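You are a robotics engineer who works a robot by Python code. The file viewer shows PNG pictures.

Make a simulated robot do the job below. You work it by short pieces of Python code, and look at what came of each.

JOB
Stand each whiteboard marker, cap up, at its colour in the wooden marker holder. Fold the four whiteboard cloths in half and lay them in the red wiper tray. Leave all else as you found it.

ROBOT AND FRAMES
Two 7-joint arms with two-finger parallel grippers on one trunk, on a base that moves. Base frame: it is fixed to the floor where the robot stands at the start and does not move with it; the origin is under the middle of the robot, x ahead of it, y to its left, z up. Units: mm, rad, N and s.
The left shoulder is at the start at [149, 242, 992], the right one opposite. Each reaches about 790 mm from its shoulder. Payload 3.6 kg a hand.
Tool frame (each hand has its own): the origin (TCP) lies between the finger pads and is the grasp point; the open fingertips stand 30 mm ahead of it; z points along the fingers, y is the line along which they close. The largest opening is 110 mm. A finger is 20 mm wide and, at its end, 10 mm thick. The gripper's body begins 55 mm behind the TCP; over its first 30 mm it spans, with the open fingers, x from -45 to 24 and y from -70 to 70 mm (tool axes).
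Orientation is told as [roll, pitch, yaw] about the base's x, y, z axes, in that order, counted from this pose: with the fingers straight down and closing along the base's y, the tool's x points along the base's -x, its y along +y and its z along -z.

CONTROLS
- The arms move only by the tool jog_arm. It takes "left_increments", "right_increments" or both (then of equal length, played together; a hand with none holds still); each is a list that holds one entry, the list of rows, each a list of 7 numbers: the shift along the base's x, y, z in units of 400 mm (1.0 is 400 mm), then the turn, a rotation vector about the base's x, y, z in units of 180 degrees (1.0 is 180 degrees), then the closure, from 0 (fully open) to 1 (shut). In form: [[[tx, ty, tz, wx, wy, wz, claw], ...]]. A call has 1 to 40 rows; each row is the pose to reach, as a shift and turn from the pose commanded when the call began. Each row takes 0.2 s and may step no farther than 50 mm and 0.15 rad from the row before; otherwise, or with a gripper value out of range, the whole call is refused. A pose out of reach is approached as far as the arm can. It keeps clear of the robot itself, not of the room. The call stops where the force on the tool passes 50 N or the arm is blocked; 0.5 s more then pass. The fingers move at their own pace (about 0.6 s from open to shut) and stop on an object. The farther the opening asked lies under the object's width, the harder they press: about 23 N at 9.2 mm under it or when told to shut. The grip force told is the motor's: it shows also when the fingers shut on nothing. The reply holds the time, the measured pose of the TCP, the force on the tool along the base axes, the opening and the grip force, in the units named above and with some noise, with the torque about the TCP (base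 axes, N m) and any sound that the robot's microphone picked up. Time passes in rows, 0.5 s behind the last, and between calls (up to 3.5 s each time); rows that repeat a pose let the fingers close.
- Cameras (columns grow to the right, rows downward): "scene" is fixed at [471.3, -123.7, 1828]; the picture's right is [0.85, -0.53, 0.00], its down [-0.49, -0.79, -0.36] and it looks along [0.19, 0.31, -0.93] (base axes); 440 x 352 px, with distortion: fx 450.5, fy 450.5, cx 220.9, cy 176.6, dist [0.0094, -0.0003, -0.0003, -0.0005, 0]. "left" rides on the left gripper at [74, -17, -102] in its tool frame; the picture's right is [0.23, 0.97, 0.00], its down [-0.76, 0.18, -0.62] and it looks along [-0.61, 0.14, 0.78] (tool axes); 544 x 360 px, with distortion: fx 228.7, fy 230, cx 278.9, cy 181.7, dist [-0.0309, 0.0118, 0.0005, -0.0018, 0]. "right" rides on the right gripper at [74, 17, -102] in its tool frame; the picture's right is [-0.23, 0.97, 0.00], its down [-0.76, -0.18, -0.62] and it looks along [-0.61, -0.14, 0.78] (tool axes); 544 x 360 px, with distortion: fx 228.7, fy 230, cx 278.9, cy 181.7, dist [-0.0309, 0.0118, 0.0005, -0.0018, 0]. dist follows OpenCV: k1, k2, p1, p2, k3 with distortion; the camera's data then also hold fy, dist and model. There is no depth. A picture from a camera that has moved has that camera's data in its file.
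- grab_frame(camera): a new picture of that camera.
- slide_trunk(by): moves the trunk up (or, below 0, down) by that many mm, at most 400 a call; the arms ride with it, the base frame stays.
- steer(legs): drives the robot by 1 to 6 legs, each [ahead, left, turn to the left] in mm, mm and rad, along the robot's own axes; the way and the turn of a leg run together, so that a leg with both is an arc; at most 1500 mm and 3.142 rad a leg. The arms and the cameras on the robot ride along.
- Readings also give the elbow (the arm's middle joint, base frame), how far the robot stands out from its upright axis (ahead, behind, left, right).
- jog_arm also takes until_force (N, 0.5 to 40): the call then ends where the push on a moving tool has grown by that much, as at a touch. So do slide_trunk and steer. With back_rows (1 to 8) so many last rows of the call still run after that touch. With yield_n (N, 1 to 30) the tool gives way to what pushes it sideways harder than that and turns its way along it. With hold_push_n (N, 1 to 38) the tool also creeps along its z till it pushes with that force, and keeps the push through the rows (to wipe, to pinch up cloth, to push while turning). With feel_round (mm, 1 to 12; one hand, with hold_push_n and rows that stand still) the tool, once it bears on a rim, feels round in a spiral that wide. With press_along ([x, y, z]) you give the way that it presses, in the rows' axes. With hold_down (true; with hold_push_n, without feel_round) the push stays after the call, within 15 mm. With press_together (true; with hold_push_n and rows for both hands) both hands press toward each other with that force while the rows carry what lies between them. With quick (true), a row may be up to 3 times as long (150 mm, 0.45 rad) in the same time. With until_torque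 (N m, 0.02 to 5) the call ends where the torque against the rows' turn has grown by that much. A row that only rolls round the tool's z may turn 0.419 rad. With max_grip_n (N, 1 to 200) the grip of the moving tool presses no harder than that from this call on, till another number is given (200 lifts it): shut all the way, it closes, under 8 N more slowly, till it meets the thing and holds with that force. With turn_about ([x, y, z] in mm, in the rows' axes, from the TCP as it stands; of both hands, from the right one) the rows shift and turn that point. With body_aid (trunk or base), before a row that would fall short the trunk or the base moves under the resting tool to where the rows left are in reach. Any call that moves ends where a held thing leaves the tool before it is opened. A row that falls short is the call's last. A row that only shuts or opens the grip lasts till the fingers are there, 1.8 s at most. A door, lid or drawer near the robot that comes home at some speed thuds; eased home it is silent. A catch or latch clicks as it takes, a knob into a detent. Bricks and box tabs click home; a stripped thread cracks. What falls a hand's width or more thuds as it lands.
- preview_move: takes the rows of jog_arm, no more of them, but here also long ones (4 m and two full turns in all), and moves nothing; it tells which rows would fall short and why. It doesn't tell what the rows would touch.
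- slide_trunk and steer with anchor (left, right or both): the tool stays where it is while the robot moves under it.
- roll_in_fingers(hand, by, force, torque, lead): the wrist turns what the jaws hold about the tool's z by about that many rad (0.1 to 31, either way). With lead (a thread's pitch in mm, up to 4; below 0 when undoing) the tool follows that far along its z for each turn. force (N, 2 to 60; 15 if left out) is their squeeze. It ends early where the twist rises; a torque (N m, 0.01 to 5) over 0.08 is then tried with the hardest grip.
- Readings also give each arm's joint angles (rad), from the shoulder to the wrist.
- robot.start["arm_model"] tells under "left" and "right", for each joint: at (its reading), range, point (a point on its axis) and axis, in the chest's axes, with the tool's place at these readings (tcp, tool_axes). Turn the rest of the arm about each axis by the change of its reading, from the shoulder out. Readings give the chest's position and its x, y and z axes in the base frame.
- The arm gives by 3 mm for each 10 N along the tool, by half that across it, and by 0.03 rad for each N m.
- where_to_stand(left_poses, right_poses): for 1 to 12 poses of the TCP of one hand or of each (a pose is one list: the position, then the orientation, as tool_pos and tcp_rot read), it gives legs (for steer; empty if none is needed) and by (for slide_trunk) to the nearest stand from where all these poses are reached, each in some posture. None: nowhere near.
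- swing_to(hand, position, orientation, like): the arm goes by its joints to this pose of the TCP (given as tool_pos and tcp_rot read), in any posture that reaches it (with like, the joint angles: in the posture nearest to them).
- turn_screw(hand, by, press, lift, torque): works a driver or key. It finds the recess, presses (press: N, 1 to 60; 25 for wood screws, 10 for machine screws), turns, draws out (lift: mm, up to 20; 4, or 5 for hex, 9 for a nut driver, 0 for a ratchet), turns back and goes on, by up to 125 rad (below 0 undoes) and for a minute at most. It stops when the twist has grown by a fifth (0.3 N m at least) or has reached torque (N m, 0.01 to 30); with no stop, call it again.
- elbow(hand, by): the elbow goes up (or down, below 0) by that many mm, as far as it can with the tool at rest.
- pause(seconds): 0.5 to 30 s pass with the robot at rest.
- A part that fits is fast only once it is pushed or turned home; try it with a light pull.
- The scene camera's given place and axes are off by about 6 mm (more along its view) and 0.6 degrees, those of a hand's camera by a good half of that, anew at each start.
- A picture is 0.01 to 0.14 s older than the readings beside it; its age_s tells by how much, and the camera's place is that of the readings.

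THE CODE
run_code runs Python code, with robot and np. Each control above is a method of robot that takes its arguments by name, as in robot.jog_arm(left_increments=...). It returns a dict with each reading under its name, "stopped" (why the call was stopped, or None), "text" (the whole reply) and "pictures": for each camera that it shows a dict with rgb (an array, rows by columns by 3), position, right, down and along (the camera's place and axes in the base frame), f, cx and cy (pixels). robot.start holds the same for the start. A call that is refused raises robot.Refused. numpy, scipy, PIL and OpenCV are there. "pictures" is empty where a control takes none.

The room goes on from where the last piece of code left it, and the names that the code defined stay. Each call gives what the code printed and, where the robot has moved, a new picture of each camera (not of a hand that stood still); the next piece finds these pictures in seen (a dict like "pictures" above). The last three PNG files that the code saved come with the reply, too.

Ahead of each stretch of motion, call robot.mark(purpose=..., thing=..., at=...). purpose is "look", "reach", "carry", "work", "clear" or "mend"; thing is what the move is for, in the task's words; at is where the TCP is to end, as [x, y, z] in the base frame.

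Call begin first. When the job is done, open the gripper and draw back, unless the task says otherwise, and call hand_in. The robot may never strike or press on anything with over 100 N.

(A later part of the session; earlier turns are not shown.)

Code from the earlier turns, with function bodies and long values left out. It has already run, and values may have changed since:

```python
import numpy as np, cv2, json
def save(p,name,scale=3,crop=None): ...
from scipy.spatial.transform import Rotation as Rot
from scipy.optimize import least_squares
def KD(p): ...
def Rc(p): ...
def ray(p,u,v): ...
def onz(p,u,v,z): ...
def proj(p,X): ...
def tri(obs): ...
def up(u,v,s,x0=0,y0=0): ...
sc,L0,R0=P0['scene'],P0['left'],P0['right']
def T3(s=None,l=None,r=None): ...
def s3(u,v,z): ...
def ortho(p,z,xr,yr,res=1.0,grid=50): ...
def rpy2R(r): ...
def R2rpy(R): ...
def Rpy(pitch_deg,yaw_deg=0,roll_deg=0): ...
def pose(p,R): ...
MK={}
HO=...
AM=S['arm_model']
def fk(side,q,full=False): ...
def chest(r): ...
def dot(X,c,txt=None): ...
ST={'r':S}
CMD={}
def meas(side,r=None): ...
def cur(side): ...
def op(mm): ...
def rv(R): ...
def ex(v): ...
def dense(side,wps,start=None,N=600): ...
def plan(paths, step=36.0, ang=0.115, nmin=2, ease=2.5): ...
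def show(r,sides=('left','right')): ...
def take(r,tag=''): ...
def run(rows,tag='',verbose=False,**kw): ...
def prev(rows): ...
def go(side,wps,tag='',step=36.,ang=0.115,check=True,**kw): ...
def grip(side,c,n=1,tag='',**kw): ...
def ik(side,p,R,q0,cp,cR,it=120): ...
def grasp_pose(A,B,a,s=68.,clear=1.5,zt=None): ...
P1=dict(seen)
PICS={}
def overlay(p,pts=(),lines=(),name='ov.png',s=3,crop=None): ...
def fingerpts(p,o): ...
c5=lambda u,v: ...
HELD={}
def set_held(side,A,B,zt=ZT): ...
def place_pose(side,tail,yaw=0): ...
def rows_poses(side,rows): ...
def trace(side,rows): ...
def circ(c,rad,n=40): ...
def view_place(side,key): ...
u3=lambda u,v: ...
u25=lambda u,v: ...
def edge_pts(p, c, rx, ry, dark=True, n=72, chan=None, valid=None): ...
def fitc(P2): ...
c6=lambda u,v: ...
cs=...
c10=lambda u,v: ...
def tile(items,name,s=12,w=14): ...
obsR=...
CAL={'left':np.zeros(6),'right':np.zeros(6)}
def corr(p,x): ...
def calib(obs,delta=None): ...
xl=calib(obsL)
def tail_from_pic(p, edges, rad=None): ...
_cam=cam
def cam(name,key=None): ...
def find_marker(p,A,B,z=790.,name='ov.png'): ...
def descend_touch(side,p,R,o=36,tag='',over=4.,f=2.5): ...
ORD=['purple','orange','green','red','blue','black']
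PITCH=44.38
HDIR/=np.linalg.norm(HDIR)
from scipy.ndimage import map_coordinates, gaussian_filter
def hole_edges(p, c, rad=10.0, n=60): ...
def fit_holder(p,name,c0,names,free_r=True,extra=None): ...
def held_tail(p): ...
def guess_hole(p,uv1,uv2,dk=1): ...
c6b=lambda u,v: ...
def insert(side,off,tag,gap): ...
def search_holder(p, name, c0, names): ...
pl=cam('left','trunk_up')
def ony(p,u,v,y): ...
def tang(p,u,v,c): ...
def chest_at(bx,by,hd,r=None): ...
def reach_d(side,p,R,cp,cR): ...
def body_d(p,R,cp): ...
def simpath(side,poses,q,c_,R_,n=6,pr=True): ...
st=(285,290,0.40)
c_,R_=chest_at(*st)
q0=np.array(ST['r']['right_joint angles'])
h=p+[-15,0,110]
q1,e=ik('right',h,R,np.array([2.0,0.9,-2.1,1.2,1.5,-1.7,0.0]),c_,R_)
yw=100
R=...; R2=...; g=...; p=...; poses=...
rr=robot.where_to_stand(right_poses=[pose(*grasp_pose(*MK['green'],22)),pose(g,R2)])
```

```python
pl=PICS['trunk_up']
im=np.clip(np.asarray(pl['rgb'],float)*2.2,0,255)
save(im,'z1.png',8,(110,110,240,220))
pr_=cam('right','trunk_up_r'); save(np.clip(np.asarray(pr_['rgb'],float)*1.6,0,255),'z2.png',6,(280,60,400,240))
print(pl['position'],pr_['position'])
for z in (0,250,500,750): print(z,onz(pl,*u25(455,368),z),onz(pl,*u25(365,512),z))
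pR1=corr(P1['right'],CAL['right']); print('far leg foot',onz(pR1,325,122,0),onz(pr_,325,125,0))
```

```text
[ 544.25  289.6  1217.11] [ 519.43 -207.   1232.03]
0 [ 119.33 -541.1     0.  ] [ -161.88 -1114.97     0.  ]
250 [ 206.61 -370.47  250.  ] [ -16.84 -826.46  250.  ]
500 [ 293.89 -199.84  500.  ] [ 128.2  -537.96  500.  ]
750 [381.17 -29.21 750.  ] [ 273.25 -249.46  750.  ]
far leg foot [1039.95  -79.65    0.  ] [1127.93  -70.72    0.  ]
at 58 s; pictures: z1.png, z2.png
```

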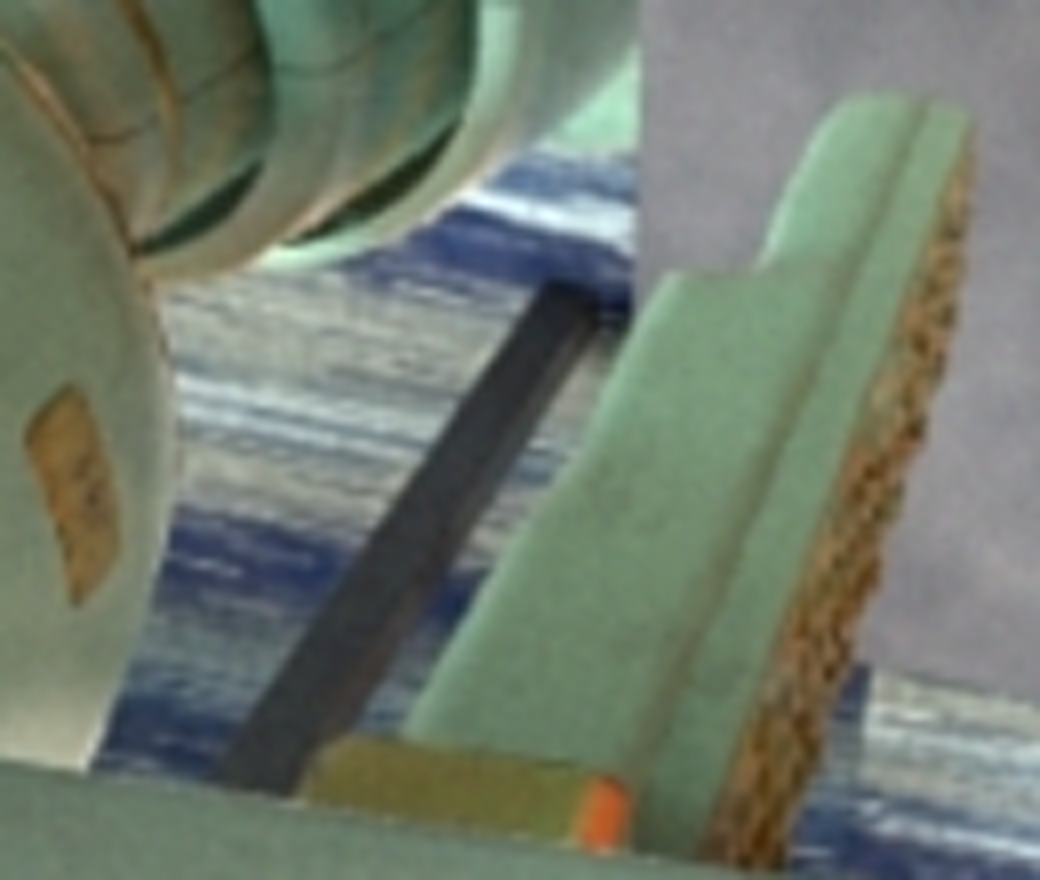

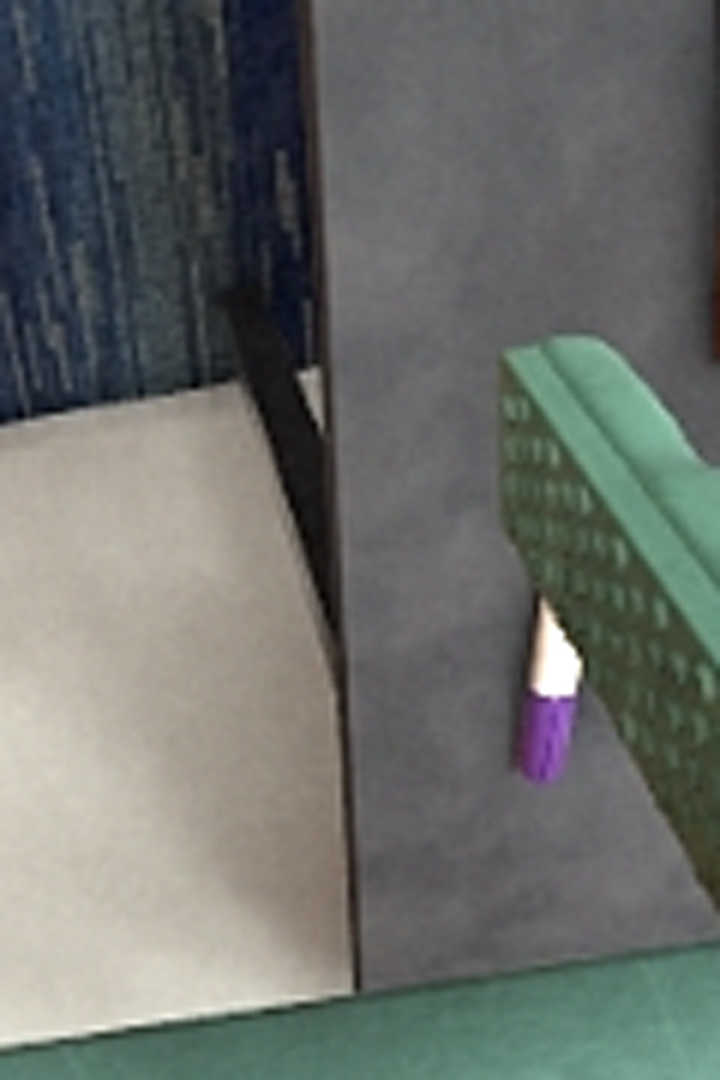

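```python
def legs_to(targets,r=None):
    r=r or ST['r']; x,y,h=r['robot x, y, heading']; L=[]
    for X,Y,H in targets:
        th=H-h; D=Rot.from_euler('z',-h).apply([X-x,Y-y,0])[:2]
        if abs(th)>1e-4:
            M=np.array([[np.sin(th),np.cos(th)-1],[1-np.cos(th),np.sin(th)]])/th; D=np.linalg.solve(M,D)
        L.append([float(D[0]),float(D[1]),float(th)]); x,y,h=X,Y,H
    return L
def to_now(p,R,st):
    x,y,h=ST['r']['robot x, y, heading']; M=Rot.from_euler('z',h-st[2]).as_matrix()
    return M@(p-[st[0],st[1],0])+[x,y,0],M@R
p,R=grasp_pose(*MK['green'],22); h=p+[-15,0,130]
q1,e=ik('right',h,R,np.array([1.7,0.95,-1.55,1.15,2.5,-2.25,1.4]),c_,R_); print(q1,e)
hn,Rn=to_now(h,R,st); print(hn,R2rpy(Rn))
robot.mark(purpose='reach',thing='green marker',at=[float(x) for x in p])
r=take(robot.swing_to(hand='right',position=[float(x) for x in hn],orientation=[float(x) for x in R2rpy(Rn)],like=[float(x) for x in q1]),'swing_r'); CMD.clear(); show(r)
```

```text
[ 1.79  0.96 -1.65  1.16  2.68 -2.3   1.5 ] 0.08452810612500114
[ 646.44 -483.4   944.06] [ 0.    0.38 -0.44]
t 63.6 stopped: None
  left [ 560.1  215.1 1119.5] [ -0.29  -0.17 -89.67] F [ 0.  -0.3  0.2] open 59.7 grip 0.0 q [-0.15  2.41  0.56  1.94  2.81 -1.62 -0.41] elb [ 323.9  378.  1351.8]
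  right [ 647.1 -483.6  943.6] [  0.11  21.89 -24.92] F [-0.1  0.4  0.3] open 109.8 grip 0.1 q [ 1.8   0.96 -1.68  1.16  2.68 -2.29  1.49] elb [ 423.  -541.1 1137.2]
at 64 s; pictures: scene, right
```

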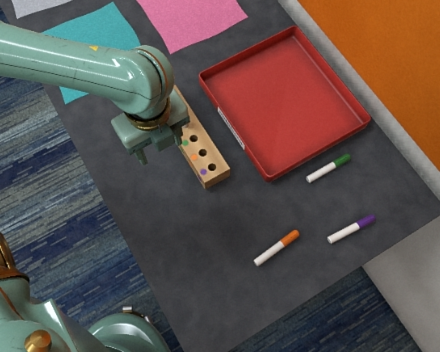

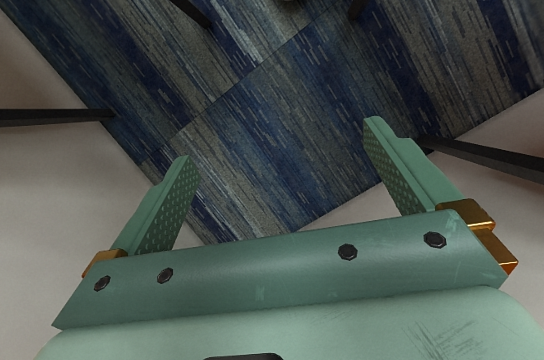

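```python
pr_=cam('right','after_swing')
for uv in [(112,113),(208,24),(353,14),(428,146),(283,0)]: print(uv,onz(pr_,*uv,0))
save(np.clip(np.asarray(pr_['rgb'],float)*1.8,0,255),'z2.png',3,(0,0,544,260))
```

```text
(112, 113) [   94.24 -1169.24     0.  ]
(208, 24) [ 117.87 -550.51    0.  ]
(353, 14) [457.19 -67.06   0.  ]
(428, 146) [1093.27  -75.85    0.  ]
(283, 0) [ 246.76 -255.66    0.  ]
at 64 s; pictures: z2.png
```

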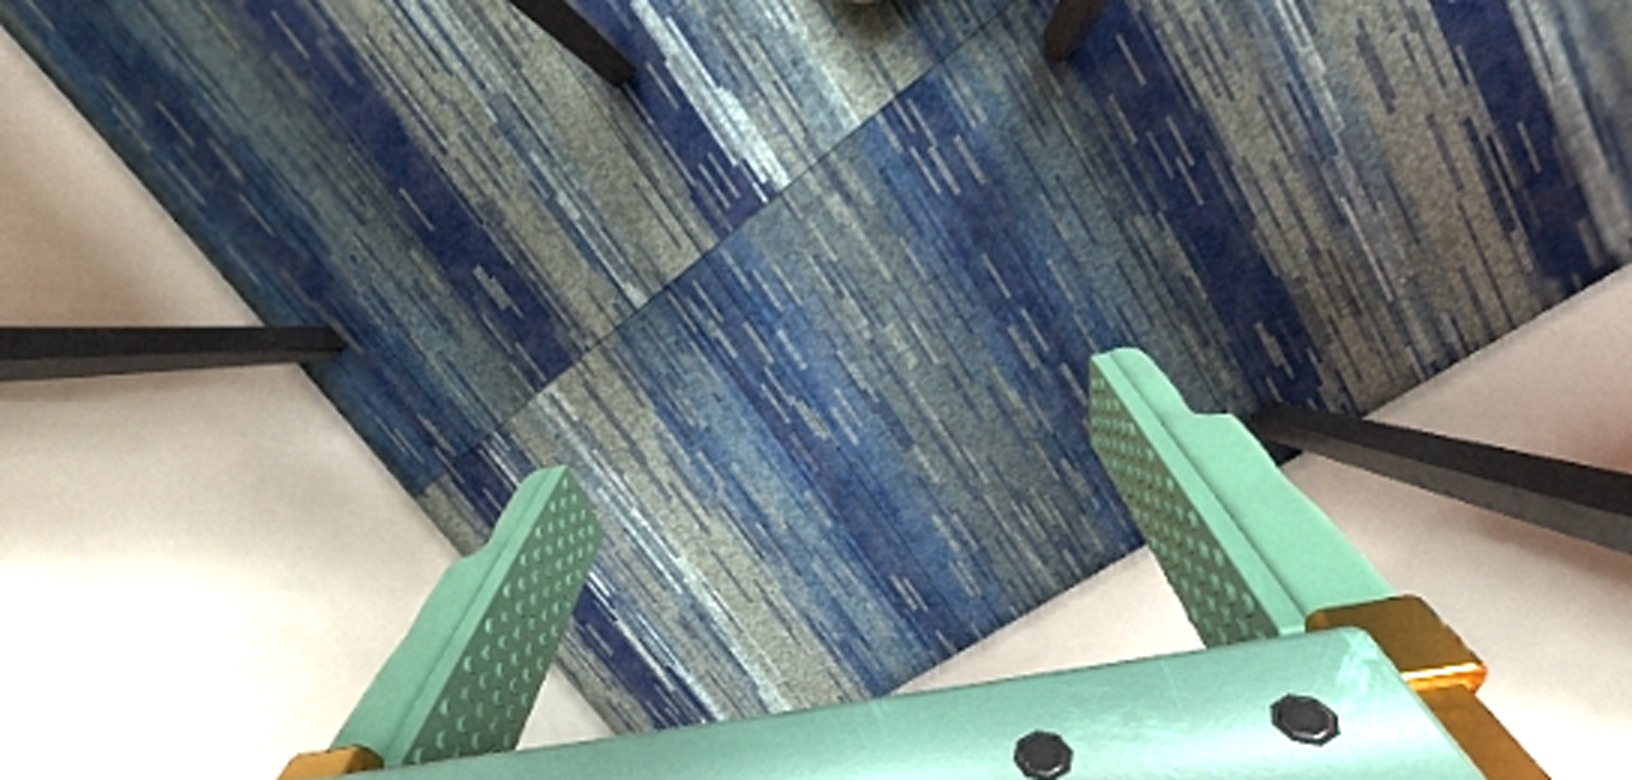

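```python
L=legs_to([(140,95,0.15),(285,290,0.40)]); print(L)
r=take(robot.steer(legs=L),'drive2'); CMD.clear(); print(r['text'])
pr_=cam('right','high_green')
MK['green']=find_marker(pr_,*MK['green'])
```

```text
[[22.02740616903886, 153.3835289387264, 0.144], [193.00553241181592, 148.6855071314328, 0.25]]
t: 67.5
left_tool_pos: [569.2, 718.8, 1119.2]
left_tcp_rot: [-0.005, -0.004, -1.164]
left_ft_force: [0.1, 0.4, -0.1]
left_wrist_torque: [-0.04, 0.03, 0.01]
left_opening: 59.7
left_finger_force: 0.0
left_joint angles: [-0.152, 2.41, 0.564, 1.944, 2.813, -1.623, -0.405]
left_elbow: [288.0, 776.0, 1352.0]
right_tool_pos: [922.2, 109.5, 943.5]
right_tcp_rot: [0.0, 0.382, -0.033]
right_ft_force: [-0.2, 0.2, 0.4]
right_wrist_torque: [-0.02, -0.06, 0.0]
right_opening: 109.8
right_finger_force: 0.1
right_joint angles: [1.806, 0.962, -1.677, 1.159, 2.684, -2.288, 1.487]
right_elbow: [739.1, -32.0, 1137.0]
trunk travel left (down, up): [-249.0, 514.0]
robot x, y, heading: [281.2, 295.6, 0.403]
stands out: [640.0, 310.0, 520.0, 540.0]
chest position: [346.0, 324.2, 1135.7]
chest axes: [[0.9012, 0.3855, -0.1978], [-0.3934, 0.9193, -0.0007], [0.1816, 0.0785, 0.9802]]
marker [860.92  95.69 790.  ] [985.85  91.45 790.  ] yaw -1.9 width 16.75 body to 79.0
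at 68 s; pictures: scene, right, left, ov.png
```

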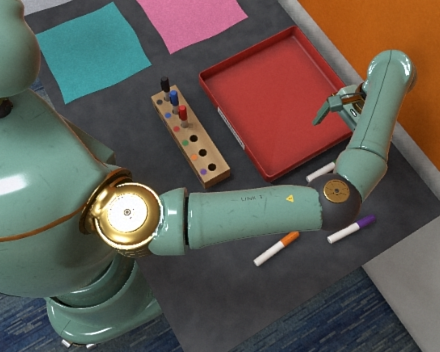

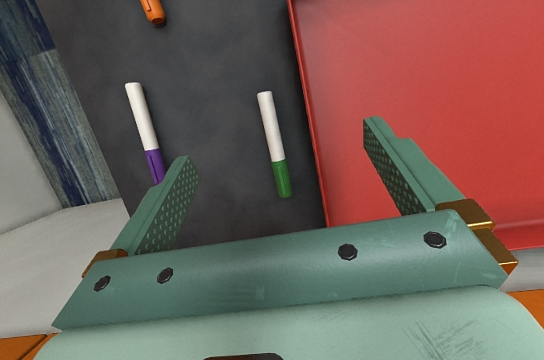

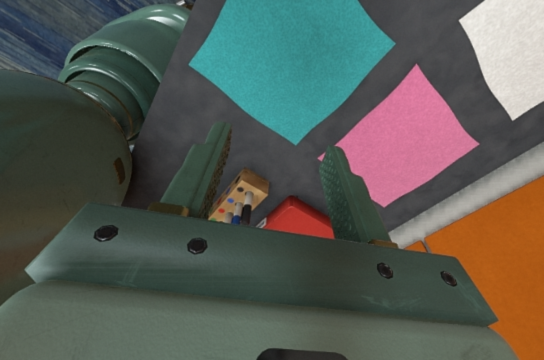

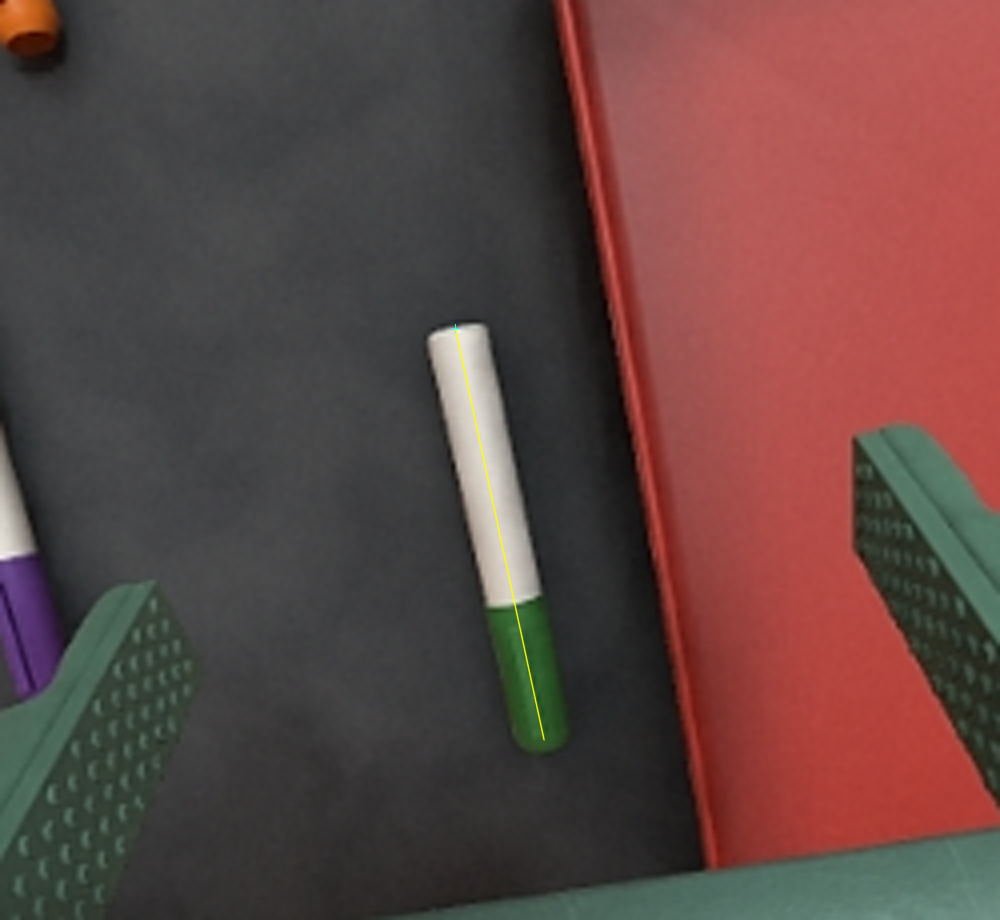

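```python
PICS['left_cloths1']=cam('left')
p,R=grasp_pose(*MK['green'],22)
r=go('right',[(p+[-4,2,75],R,op(42)),(p+[0,0,24],R,op(36))],'pre_green',step=26)
pr_=cam('right','hover_green')
MK['green']=find_marker(pr_,*MK['green'])
```

```text
preview {'right': 7} every row is in reach
t 69.7 stopped: None
  right [937.7  91.9 838.4] [ 0.11 22.29 -2.01] F [-0.2  0.2  0.5] open 37.2 grip 0.1 q [ 1.55  0.87 -1.6   0.92  2.45 -2.06  1.18] elb [ 744.8   -8.  1082.9]
marker [861.9   95.07 790.  ] [986.81  90.44 790.  ] yaw -2.1 width 16.75 body to 80.0
at 70 s; pictures: scene, right, ov.png
```

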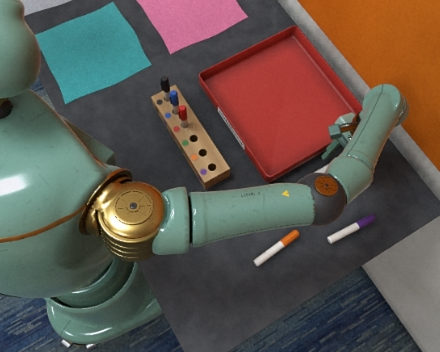

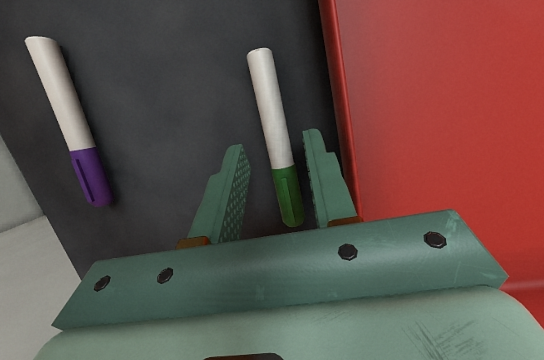

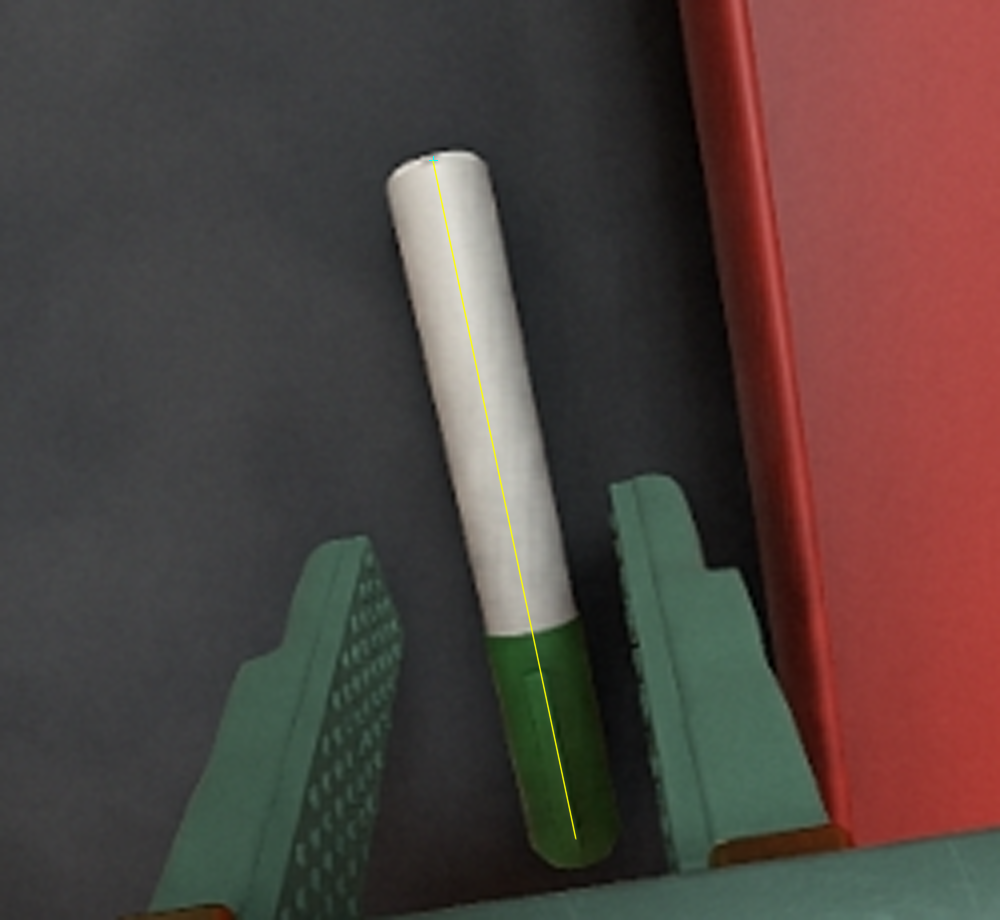

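```python
raw=_cam('right'); c4=lambda u,v:up(u,v,4,150,10)
obsR2=obsR+[(raw,37.2,(10,1),c4(609,485)),(raw,37.2,(10,-1),c4(366,534)),(raw,37.2,(-10,-1),c4(404,630))]
xr2=calib(obsR2); xr3=calib(obsR2,xl[6])
p,R=grasp_pose(*MK['green'],22)
r=descend_touch('right',p,R,tag='touch_green',over=8)
pp,RR=meas('right'); zt=min((pp+RR@[x,0,30])[2] for x in(-10,10))+0.3
if r['stopped'] and zt<787:
    r=run({'right':[[0,0,1.4/400,0,0,0,op(30)],[0,0,1.4/400,0,0,0,1.0]]},'close_green')
    set_held('right',*MK['green'],zt=zt)
    pp,RR=cur('right')
    for yw in (100,):
        p2,R2=place_pose('right',np.array([673,324,831+13.]),yw)
        rows=plan({'right':[(pp+[-14,0,70],Rpy(18,0)),(np.array([810,190,945.]),Rpy(-18,42)),(p2+[28,-32,14],Rpy(-55,yw-12)),(p2,R2)]},32,0.12)
        ok=prev(rows); trace('right',rows)
```

```text
[ 2.11 -3.01  0.86] [-0.29  0.14 -0.08] 2.166576790180409 [-0.23  0.19 -0.11  0.6   0.07 -0.43  0.62  1.    0.23 -1.18 -0.23 -0.62 -0.27  0.57]
[ 2.13 -2.9   0.43] [-0.27  0.14 -0.08] 0.0 [-0.24  0.22 -0.12  0.55  0.13 -0.4   0.63  0.96  0.4  -1.19 -0.33 -0.56 -0.4   0.55]
t 71.9 stopped: stopped in row 8 (right hand): the force on the tool changed by as much as was asked; the commanded pose now lies on the row's line, as far along as the tool got
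  right [939.5  91.7 815.3] [ 0.   22.23 -2.01] F [-0.2  0.1  0.2] open 37.2 grip 0.1 q [ 1.5   0.83 -1.58  0.85  2.41 -2.02  1.11] elb [ 746.1    2.1 1070. ]
low corner z 783.746594030505
t 72.5 stopped: None
  right [939.3  91.7 815.7] [ 0.   22.29 -2.01] F [-0.1  0.1  0.2] open 16.3 grip 23.0 q [ 1.5   0.84 -1.58  0.86  2.41 -2.02  1.11] elb [ 746.1    0.9 1071. ]
tail in tool [63.09  0.   50.34] axis [-0.93  0.   -0.38] tilt 22.288058230589023
preview {'right': 24} every row is in reach
  tcp [938.71  91.7  823.1 ] tail [861.4   94.38 800.04] top [989.32  89.94 800.71] cam [908.89 109.76 945.39]
  tcp [936.1   91.7  842.28] tail [859.11  94.05 818.16] top [987.03  90.13 820.6 ] cam [904.53 109.71 964.14]
  tcp [930.15  91.7  873.98] tail [853.93  92.77 847.45] top [981.75  90.98 853.9 ] cam [894.48 109.21 994.77]
  tcp [915.45  94.94 899.79] tail [841.59  91.99 867.37] top [968.42  97.22 883.81] cam [ 869.53  109.54 1017.46]
  tcp [900.11 105.6  913.26] tail [829.7   97.1  874.73] top [953.82 112.71 901.82] cam [ 843.59  113.69 1026.88]
  tcp [885.77 118.07 922.56] tail [819.57 104.33 878.47] top [939.33 130.23 915.49] cam [ 820.23  118.19 1031.52]
  tcp [871.82 131.29 929.7 ] tail [810.58 112.82 880.47] top [924.39 148.45 926.96] cam [ 798.74  122.41 1033.38]
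  tcp [858.01 144.86 935.36] tail [802.43 122.33 881.34] top [908.8  166.85 936.88] cam [ 778.91  126.18 1033.15]
  tcp [844.19 158.53 939.78] tail [794.84 132.72 881.35] top [892.44 185.08 945.51] cam [ 760.66  129.46 1031.14]
  tcp [830.19 172.09 943.  ] tail [787.53 143.88 880.55] top [875.21 202.79 952.85] cam [ 743.9   132.17 1027.43]
  tcp [815.77 185.21 944.81] tail [780.06 155.65 878.74] top [856.93 219.56 958.68] cam [ 728.52  134.07 1021.89]
  tcp [801.   197.03 944.93] tail [772.09 167.44 875.62] top [837.81 234.38 962.7 ] cam [ 714.87  134.32 1014.35]
  tcp [787.44 207.08 944.57] tail [764.75 178.77 872.47] top [819.59 246.72 966.07] cam [ 704.76  132.74 1006.26]
  tcp [774.87 216.02 943.96] tail [757.77 190.09 869.46] top [802.17 257.16 969.03] cam [697.55 130.57 997.71]
  tcp [762.96 224.33 943.13] tail [750.77 201.75 866.6 ] top [785.37 266.17 971.66] cam [692.6  128.69 988.65]
  tcp [751.46 232.39 942.1 ] tail [743.48 213.98 863.92] top [769.04 274.11 973.98] cam [689.37 127.75 979.04]
  tcp [740.19 240.49 940.86] tail [735.63 226.98 861.41] top [753.11 281.3  975.99] cam [687.37 128.27 968.85]
  tcp [728.98 248.98 939.4 ] tail [726.98 240.97 859.1 ] top [737.55 288.09 977.65] cam [686.13 130.72 958.06]
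  tcp [717.64 258.22 937.68] tail [717.26 256.24 856.99] top [722.3  294.88 978.92] cam [685.13 135.61 946.61]
  tcp [705.96 268.71 935.66] tail [706.14 273.19 855.07] top [707.36 302.21 979.73] cam [683.71 143.52 934.44]
  tcp [694.71 280.32 932.01] tail [694.27 291.37 852.06] top [693.62 310.11 978.68] cam [682.41 154.29 920.49]
  tcp [684.63 292.13 926.34] tail [682.57 309.54 847.56] top [681.7  317.88 975.28] cam [681.93 166.87 904.65]
  tcp [678.84 299.29 922.67] tail [675.42 320.39 844.84] top [675.12 322.48 972.82] cam [681.61 175.23 894.91]
  tcp [676.93 301.69 921.47] tail [673. 324. 844.] top [673. 324. 972.] cam [681.45 178.15 891.68]
at 73 s; pictures: scene, right
```

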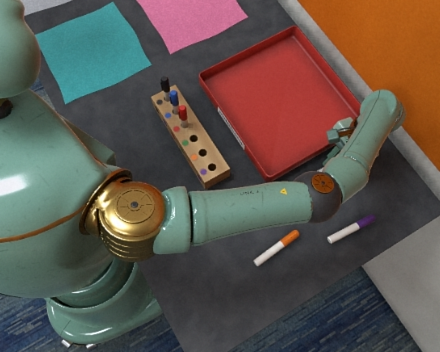

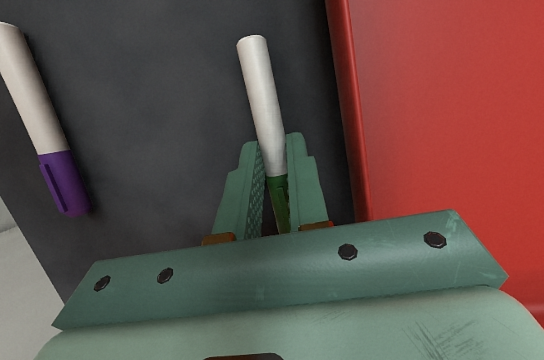

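```python
CAL['right']=xr2[:6]
robot.mark(purpose='carry',thing='green marker',at=[float(p2[0]),float(p2[1]),872.])
r=run(rows,'carry_green'); print([l for l in r['text'].split('\n') if 'reach' in l])
pr_=cam('right','over_green'); ps=cam('scene','over_green_s'); t,ax=HELD['right']; pp,RR=meas('right')
overlay(pr_,[],[circ(pp+RR@t,8.8)]+[circ(np.array([673,324,831.])+HDIR*PITCH*k,10) for k in(0,1,2)],s=5,crop=(110,0,400,200))
overlay(ps,[pp+RR@t,pp+RR@(t+ax*128)],[],s=10,crop=(140,70,250,180),name='ov2.png')
```

```text
t 77.8 stopped: None
  right [676.9 301.7 920.9] [  0.63 -68.18  99.41] F [1.2 0.5 1.1] open 16.3 grip 23.6 q [ 1.06  1.38 -1.38  2.35  2.35 -0.38 -1.15] elb [ 640.9 -140.2 1079. ]
[]
at 78 s; pictures: scene, right, ov.png, ov2.png
```

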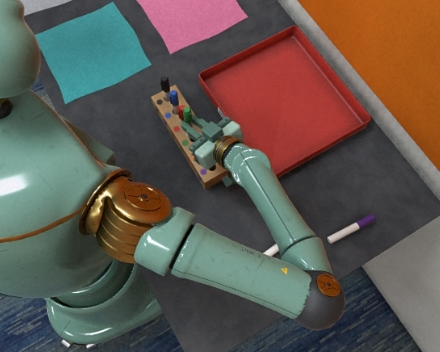

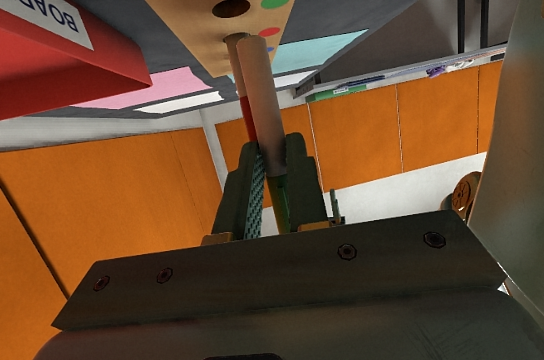

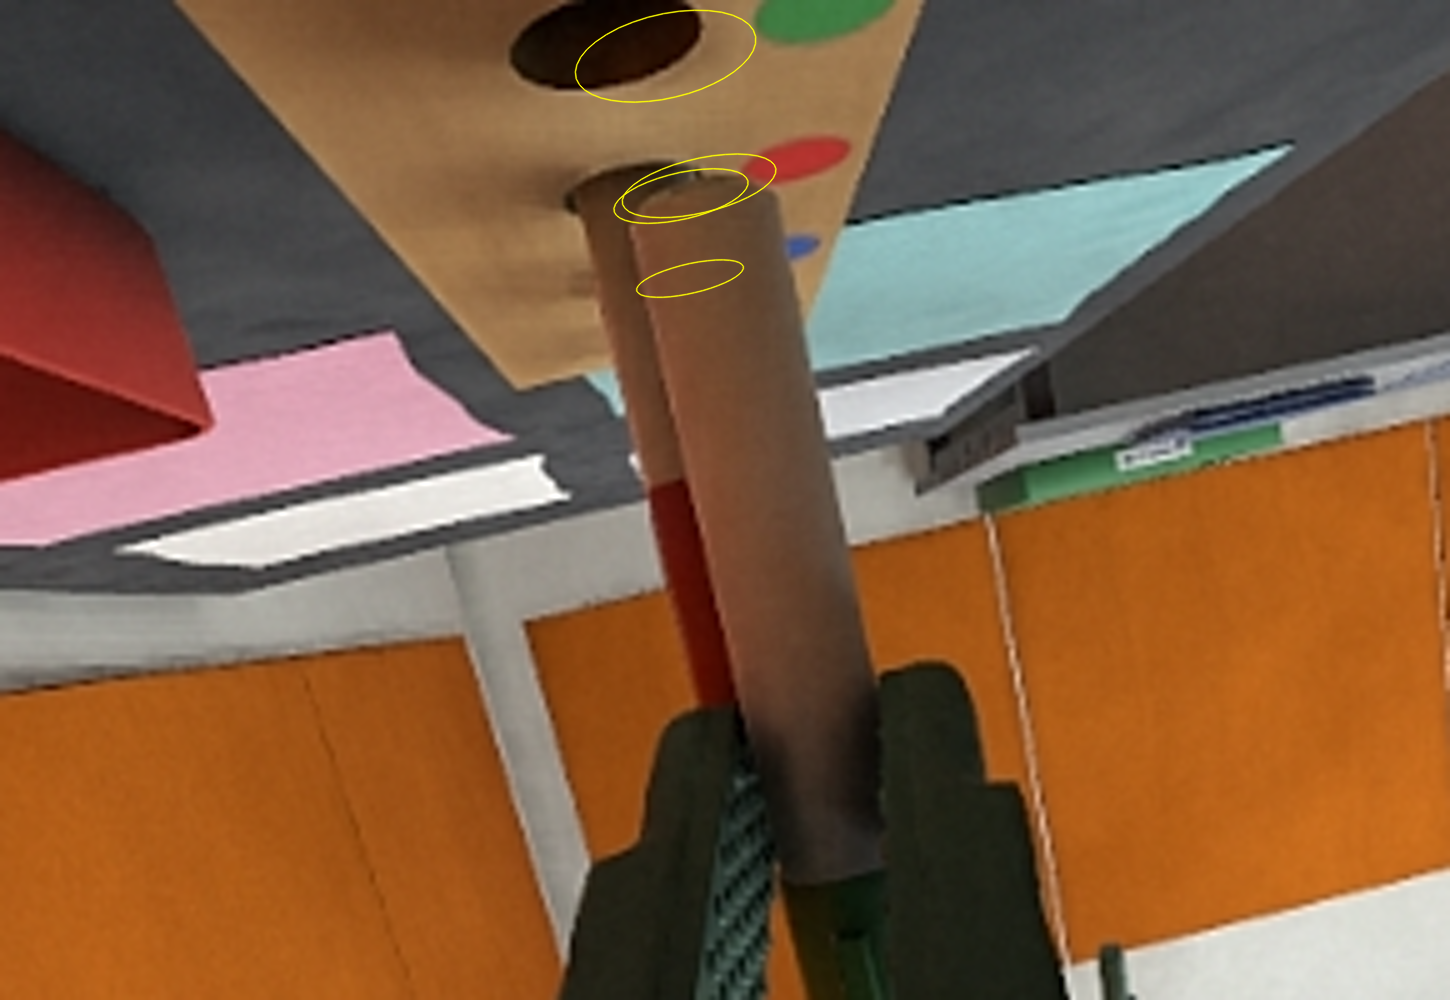

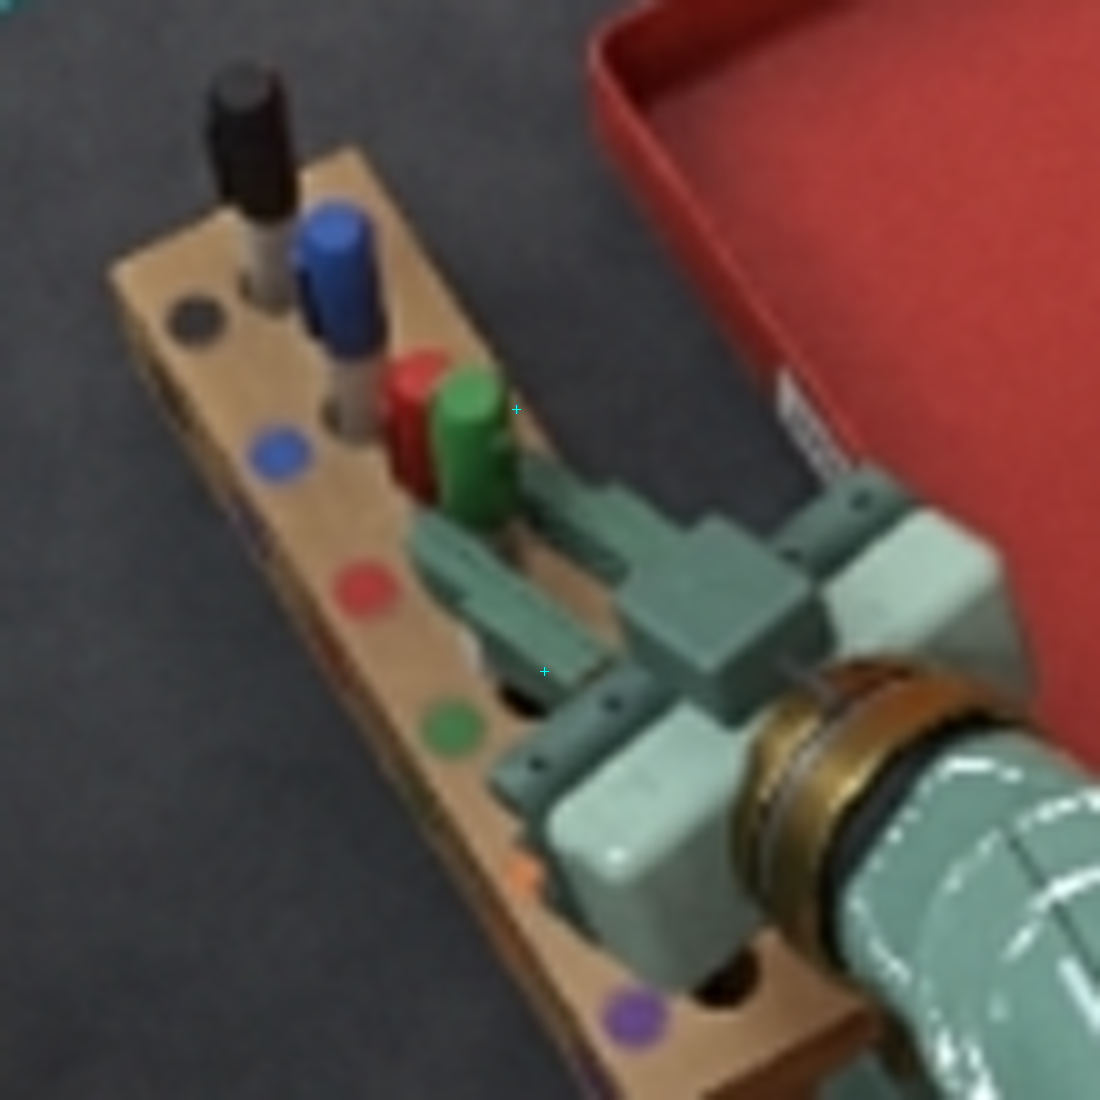

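```python
def line_edge(p,X0,X1,nrm,w=4,n=25):
    I=gaussian_filter(np.asarray(p['rgb'],float),(0.5,0.5,0)); out=[]
    for f_ in np.linspace(0,1,n):
        s=np.linspace(-w,w,81); uv=proj(p,X0+(X1-X0)*f_+s[:,None]*nrm)
        if uv[:,1].min()<0.5 or uv[:,0].min()<0.5 or uv[:,0].max()>I.shape[1]-1.5 or uv[:,1].max()>I.shape[0]-1.5: continue
        V=np.array([map_coordinates(I[...,k],[uv[:,1],uv[:,0]],order=3,mode='nearest') for k in range(3)]).T
        g=np.linalg.norm(np.gradient(V,axis=0),axis=1); i=np.argmax(g)
        if 4<i<76: out.append(uv[i])
    return np.array(out).reshape(-1,2)
HN=np.array([HDIR[1],-HDIR[0],0])
def dot_edges(p,c,rad=7.5,n=40):
    I=gaussian_filter(np.asarray(p['rgb'],float),(0.5,0.5,0)); out=[]
    for th in np.linspace(0,2*np.pi,n,endpoint=False):
        s=np.linspace(0.5,1.4,61); uv=proj(p,c+rad*s[:,None]*[np.cos(th),np.sin(th),0])
        if uv[:,1].min()<0.5: continue
        V=np.array([map_coordinates(I[...,k],[uv[:,1],uv[:,0]],order=3,mode='nearest') for k in range(3)]).T
        i=np.argmax(np.linalg.norm(np.gradient(V,axis=0),axis=1))
        if 4<i<56: out.append(uv[i])
    return np.array(out).reshape(-1,2)
for key,nm,c0,names,yawd in [('over_blue','blue',[675.71,415.11,831.31],['blue','black'],-0.71),('over_red','red',[676.65,363.37,830.06],['blue','black'],-0.87)]:
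    p_=PICS[key]; c0=np.array(c0); hd=Rot.from_euler('z',yawd,degrees=True).apply(HDIR); hn=np.array([hd[1],-hd[0],0])
    loc=lambda uv:np.array([[(onz(p_,*x,c0[2])-c0)@hn,(onz(p_,*x,c0[2])-c0)@hd] for x in uv])
    b=loc(line_edge(p_,c0+hn*35-hd*60,c0+hn*35-hd*22,hn,5)); f_=loc(line_edge(p_,c0-hn*36+hd*(25 if nm=='blue' else 55),c0-hn*36+hd*(60 if nm=='blue' else 100),hn,5))
    print(key,'back',np.median(b[:,0]),'front',np.median(f_[:,0]) if len(f_) else None)
    for n in names:
        k=ORD.index(n)-ORD.index(nm); e=loc(dot_edges(p_,c0+hd*PITCH*k-hn*23.5)); print(n,fitc(e)[0]-[0,PITCH*k,0])
p_=sc; c0=np.r_[cs['green'][:2],831.]
loc=lambda uv:np.array([[(onz(p_,*x,c0[2])-c0)@HN,(onz(p_,*x,c0[2])-c0)@HDIR] for x in uv])
print('scene back',np.median(loc(line_edge(sc,c0+HN*35-HDIR*90,c0+HN*35+HDIR*130,HN,5))[:,0]),'front',np.median(loc(line_edge(sc,c0-HN*35-HDIR*90,c0-HN*35+HDIR*130,HN,4))[:,0]))
for n in ORD:
    k=ORD.index(n)-2; print(n,fitc(loc(dot_edges(sc,c0+HDIR*PITCH*k-HN*23.5)))[0]-[0,PITCH*k,0])
```

```text
over_blue back 34.50000001085408 front -35.49999995486695
blue [-22.52  -0.49   7.96]
black [-22.93   0.4    7.86]
over_red back 34.25000001453486 front -34.87499999991252
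blue [-22.4    0.41   7.77]
black [-22.54   0.91   7.77]
scene back 35.499999999999865 front -35.400000000000034
purple [-23.55  -0.06   7.7 ]
orange [-23.86   0.13   6.55]
green [-23.66   0.11   7.84]
red [-23.77  -0.06   7.75]
blue [-23.72  -0.04   7.34]
black [-23.82   0.13   7.46]
at 78 s; pictures: none, as the robot has not moved
```

```python
def fit_full(p,name,c0,holes,dots,iters=4,pr=True):
    x=np.r_[c0,0,0,0]; k0=ORD.index(name); yE=(5-k0)*PITCH+25.3
    for it in range(iters):
        M=ex(x[3:6]); hd=M@HDIR; hn=M@HN; c=x[:3]; F=[]
        w=5 if it==0 else 2.5
        for n in holes:
            for uv in hole_edges(p,c+hd*PITCH*(ORD.index(n)-k0)): F.append(('h',ORD.index(n)-k0,uv))
        for n in dots:
            for uv in dot_edges(p,c+hd*PITCH*(ORD.index(n)-k0)-hn*23,7.8): F.append(('d',ORD.index(n)-k0,uv))
        for uv in line_edge(p,c+hn*35-hd*20,c+hn*35+hd*(yE-8),hn,w,40): F.append(('b',0,uv))
        for uv in line_edge(p,c-hn*35-hd*20,c-hn*35+hd*min(yE-8,90),hn,w,30): F.append(('f',0,uv))
        ty=np.array([f[0] for f in F]);k=np.array([f[1] for f in F]);Dd=np.array([ray(p,*f[2])[1] for f in F]);o=np.array(p['position'])
        def f(x):
            M=ex(x[3:6]); nz=M[:,2]; s=((x[:3]-o)@nz)/(Dd@nz); P_=o+Dd*s[:,None]-x[:3]; a=P_@(M@HN); b=P_@(M@HDIR)-k*PITCH
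            r=np.where(ty=='h',np.hypot(a,b)-10.06,np.where(ty=='d',np.hypot(a+23,b)-7.8,np.where(ty=='b',a-34.8,a+35.2)))
            wgt=np.where((ty=='h')|(ty=='d'),0.6,1.)*150/s
            return np.r_[r*wgt,x[3:5]*60,x[5]*10]
        s=least_squares(f,x,loss='cauchy',f_scale=0.25,x_scale=[1,1,1,.01,.01,.01]); x=s.x
    if pr: print('hole',name,x[:3],'rot',np.degrees(x[3:]),{str(t_):(int((ty==t_).sum()),np.median(s.fun[:-3][ty==t_]).round(2),np.median(np.abs(s.fun[:-3][ty==t_])).round(2)) for t_ in np.unique(ty)})
    M=ex(x[3:6]); hd=M@HDIR; hn=M@HN; c=x[:3]; cc=lambda C,r_:C+(circ([0,0,0],r_))@M.T
    Ls=[cc(c+hd*PITCH*(ORD.index(n)-k0),10.06) for n in holes]+[cc(c+hd*PITCH*(ORD.index(n)-k0)-hn*23,7.8) for n in dots]
    ys=np.linspace(-25,yE,30)[:,None]; Ls.append(np.vstack([c+hn*34.8+hd*ys,c-hn*35.2+hd*ys[::-1]]))
    return c,Ls
c5r=lambda u,v:up(u,v,5,110,0)
pr_=PICS['over_green']
c0=guess_hole(pr_,c5r(825,5),c5r(790,160))+HN*23; print(c0, onz(pr_,*c5r(606,42),c0[2]))
c0=onz(pr_,*c5r(606,42),c0[2])
c,Ls=fit_full(pr_,'green',c0,['green'],['green','red'])
T=held_tail(pr_); print('tail',T,'offset',c-T)
overlay(pr_,[],Ls+[circ(T,8.7)],s=7,crop=(130,0,320,110))
```

```text
[678.07 321.79 829.9 ] [678.88 320.08 829.9 ]
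hole green [678.97 318.   831.03] rot [-0.23  0.74 -1.17] {'b': (40, np.float64(0.01), np.float64(0.04)), 'd': (60, np.float64(0.13), np.float64(0.29)), 'f': (23, np.float64(0.28), np.float64(0.28)), 'h': (41, np.float64(-0.06), np.float64(0.06))}
held: lateral -0.15 slope deg -0.4 width 17.3 17.3
tail [672.69 324.61 843.62] offset [  6.28  -6.61 -12.59]
at 78 s; pictures: ov.png
```

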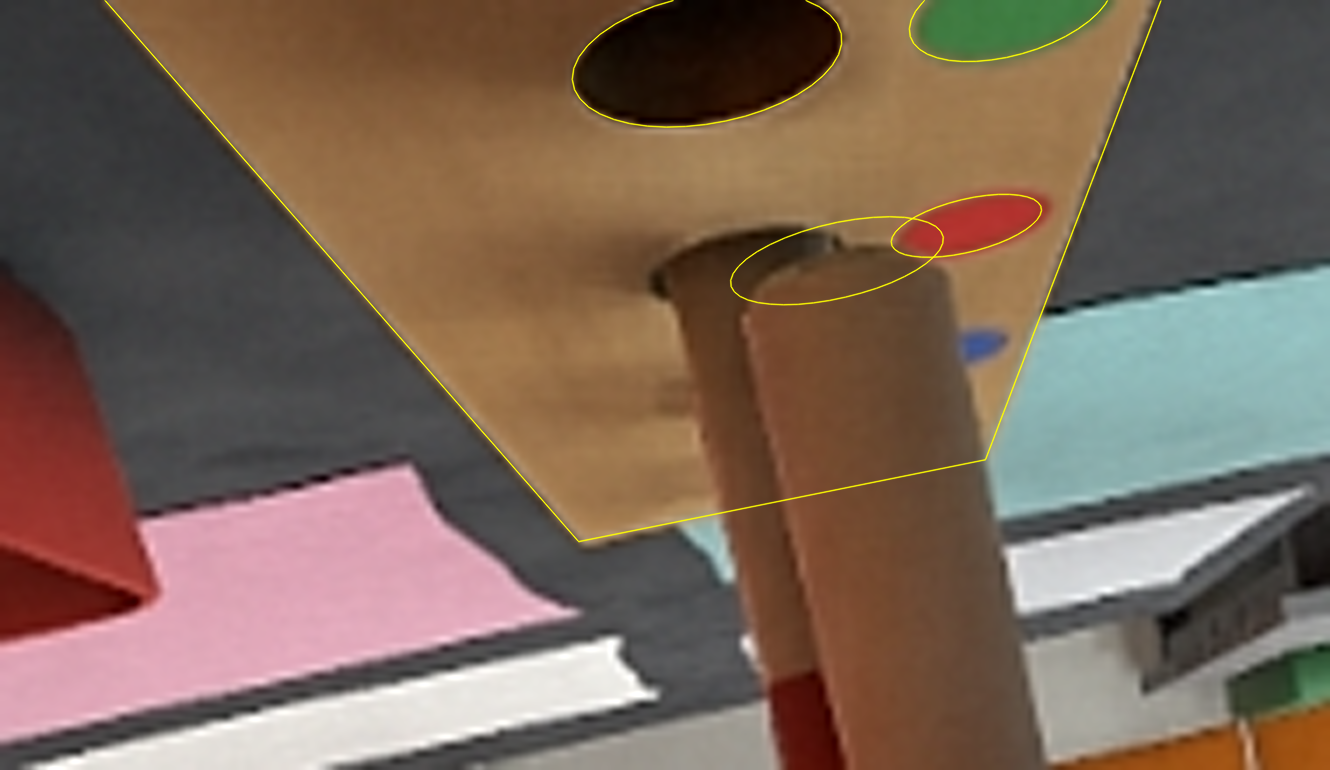

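```python
r=insert('right',c-T+[0,0.3,0],'insert_green',16)
```

```text
shift [ 6.26 -6.3   0.  ]
t 81.1 stopped: stopped in row 13 (right hand): the force on the tool changed by as much as was asked; the commanded pose now lies on the row's line, as far along as the tool got
  right [682.5 295.5 868.8] [  0.4  -68.07  99.47] F [1.1 0.7 2.8] open 16.3 grip 22.8 q [ 0.92  1.32 -1.38  2.22  2.54 -0.38 -1.48] elb [ 642.  -134.  1056.8]
torque [-0.19, 0.04, 0.17] sank 36.10000000000002
at 81 s; pictures: scene, right
```

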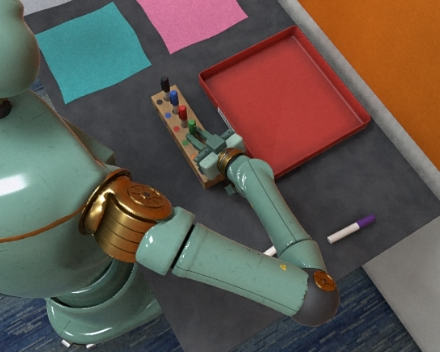

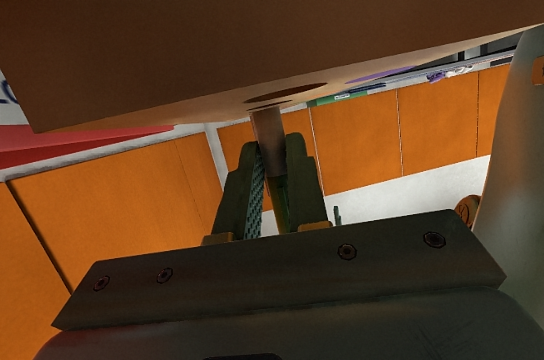

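```python
robot.mark(purpose='clear',thing='green marker',at=[690,255,888])
r=grip('right',op(32),tag='rel_green')
pp,RR=cur('right')
A,B=MK['orange']; MK['orange']=(A+[2,-4,0],B+[2,-4,0])
p,R=grasp_pose(*MK['orange'],22); h=p+[0,0,40]
wps=[(pp-RR[:,2]*38+[0,0,6],Rpy(-65,99),op(34)),(np.array([715,150,915.]),Rpy(-28,55),op(42)),(np.array([722,40,895.]),Rpy(8,15),op(42)),(h,R,op(42))]
rows=plan({'right':wps},30,0.115)
for a,b in rows_poses('right',rows): print(a,a+b@[0,0,30],a+b@[80,17,-112])
if prev(rows):
    robot.mark(purpose='reach',thing='orange marker',at=[float(x) for x in p])
    r=run(rows,'hover_orange'); print([l for l in r['text'].split('\n') if 'reach' in l])
    pr_=cam('right','hover_orange')
    MK['orange']=find_marker(pr_,*MK['orange'])
```

```text
t 81.7 stopped: None
  right [682.9 295.6 868.3] [  0.52 -68.12  99.29] F [1.2 0.6 1.4] open 32.3 grip 0.1 q [ 0.92  1.32 -1.38  2.22  2.54 -0.38 -1.48] elb [ 642.1 -133.1 1057.1]
[683.35 290.49 871.9 ] [678.6  317.83 860.51] [689.38 155.56 840.41]
[685.86 275.55 881.37] [681.31 302.69 869.43] [691.44 140.01 852.52]
[691.15 248.76 892.89] [687.39 275.22 879.28] [692.92 111.59 872.53]
[696.2  228.35 899.6 ] [694.29 253.8  883.83] [687.33  90.23 890.88]
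[699.94 214.9  903.93] [699.98 239.17 886.29] [679.28  77.78 905.69]
[703.08 204.16 907.15] [704.99 227.03 887.83] [670.48  69.87 918.89]
[705.84 194.69 909.67] [709.48 215.92 888.78] [661.6   65.01 931.06]
[708.32 185.74 911.67] [713.48 205.09 889.33] [653.03  62.33 942.43]
[710.57 176.71 913.21] [716.99 193.97 889.53] [645.08  61.15 953.11]
[712.59 166.96 914.32] [719.99 181.94 889.41] [638.05  60.7  963.15]
[714.37 155.51 914.93] [722.35 168.06 888.88] [632.27  59.79 972.64]
[715.86 141.5  914.86] [723.91 151.57 887.78] [628.17  57.23 981.52]
[717.17 128.03 914.11] [724.77 135.83 886.15] [625.81  55.66 989.27]
[718.33 115.24 912.79] [725.06 121.01 884.13] [625.26  54.88 996.01]
[719.35 102.84 910.98] [724.86 106.82 881.76] [ 626.51   54.34 1001.87]
[720.24  90.55 908.71] [724.21  93.   879.07] [ 629.52   53.58 1006.88]
[720.97  78.14 905.96] [723.15  79.29 876.06] [ 634.24   52.15 1011.01]
[721.53  65.35 902.67] [721.69  65.46 872.68] [ 640.6    49.56 1014.18]
[721.9   51.86 898.77] [719.83  51.2  868.85] [ 648.53   45.27 1016.28]
[721.98  37.3  893.93] [717.5   36.16 864.28] [ 657.9    38.55 1016.91]
[721.23  22.61 883.01] [714.3   21.36 853.85] [ 667.55   30.13 1010.66]
[719.82   8.21 867.36] [710.49   7.19 838.86] [677.29  20.52 998.78]
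[718.85  -0.4  857.34] [708.09  -1.16 829.34] [683.32  14.1  990.61]
[718.51  -3.28 854.06] [707.3   -3.93 826.25] [685.37  11.84 987.87]
preview {'right': 24} right hand would fall short: row 8, 9, 10, 11, 12, 13, 14, 15, 16, 17 (row 8: joint 4 at its end (1 is at the shoulder); short by 4.0 mm and 0.052 rad; another posture of the arm reaches the last pose; with body_aid the robot looks for a place from which the rows are in reach)
at 82 s; pictures: scene, right
```

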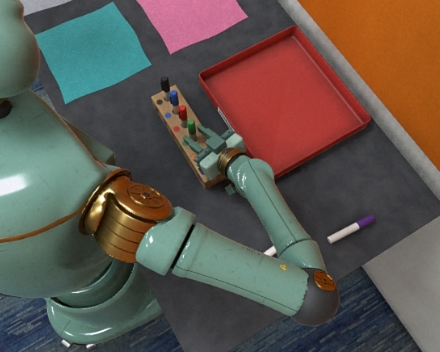

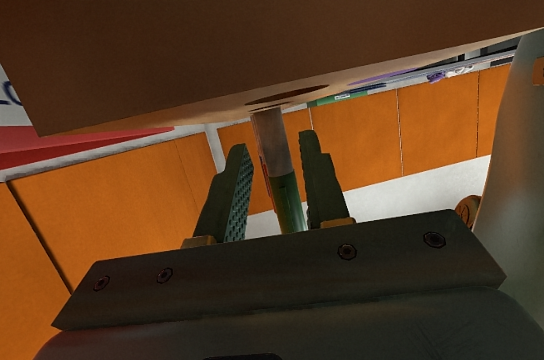

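```python
wps=[(pp-RR[:,2]*38+[0,0,6],Rpy(-65,99),op(34)),(np.array([750,155,908.]),Rpy(-25,68),op(42)),(np.array([745,45,892.]),Rpy(10,24),op(42)),(h,R,op(42))]
rows=plan({'right':wps},30,0.115)
if prev(rows):
    robot.mark(purpose='reach',thing='orange marker',at=[float(x) for x in p])
    r=run(rows,'hover_orange'); print([l for l in r['text'].split('\n') if 'reach' in l])
    pr_=cam('right','hover_orange')
    MK['orange']=find_marker(pr_,*MK['orange'])
```

```text
preview {'right': 24} every row is in reach
t 87.3 stopped: None
  right [718.7  -3.5 854.6] [ 0.29 22.17  3.38] F [-0.3  0.2  0.4] open 41.4 grip 0.1 q [ 0.93  1.66 -1.14  2.04  2.27 -1.78  1.25] elb [ 589.  -176.  1141.9]
[]
marker [639.86  -6.78 790.  ] [764.66   0.39 790.  ] yaw 3.3 width 16.75 body to 78.75
at 87 s; pictures: scene, right, ov.png
```

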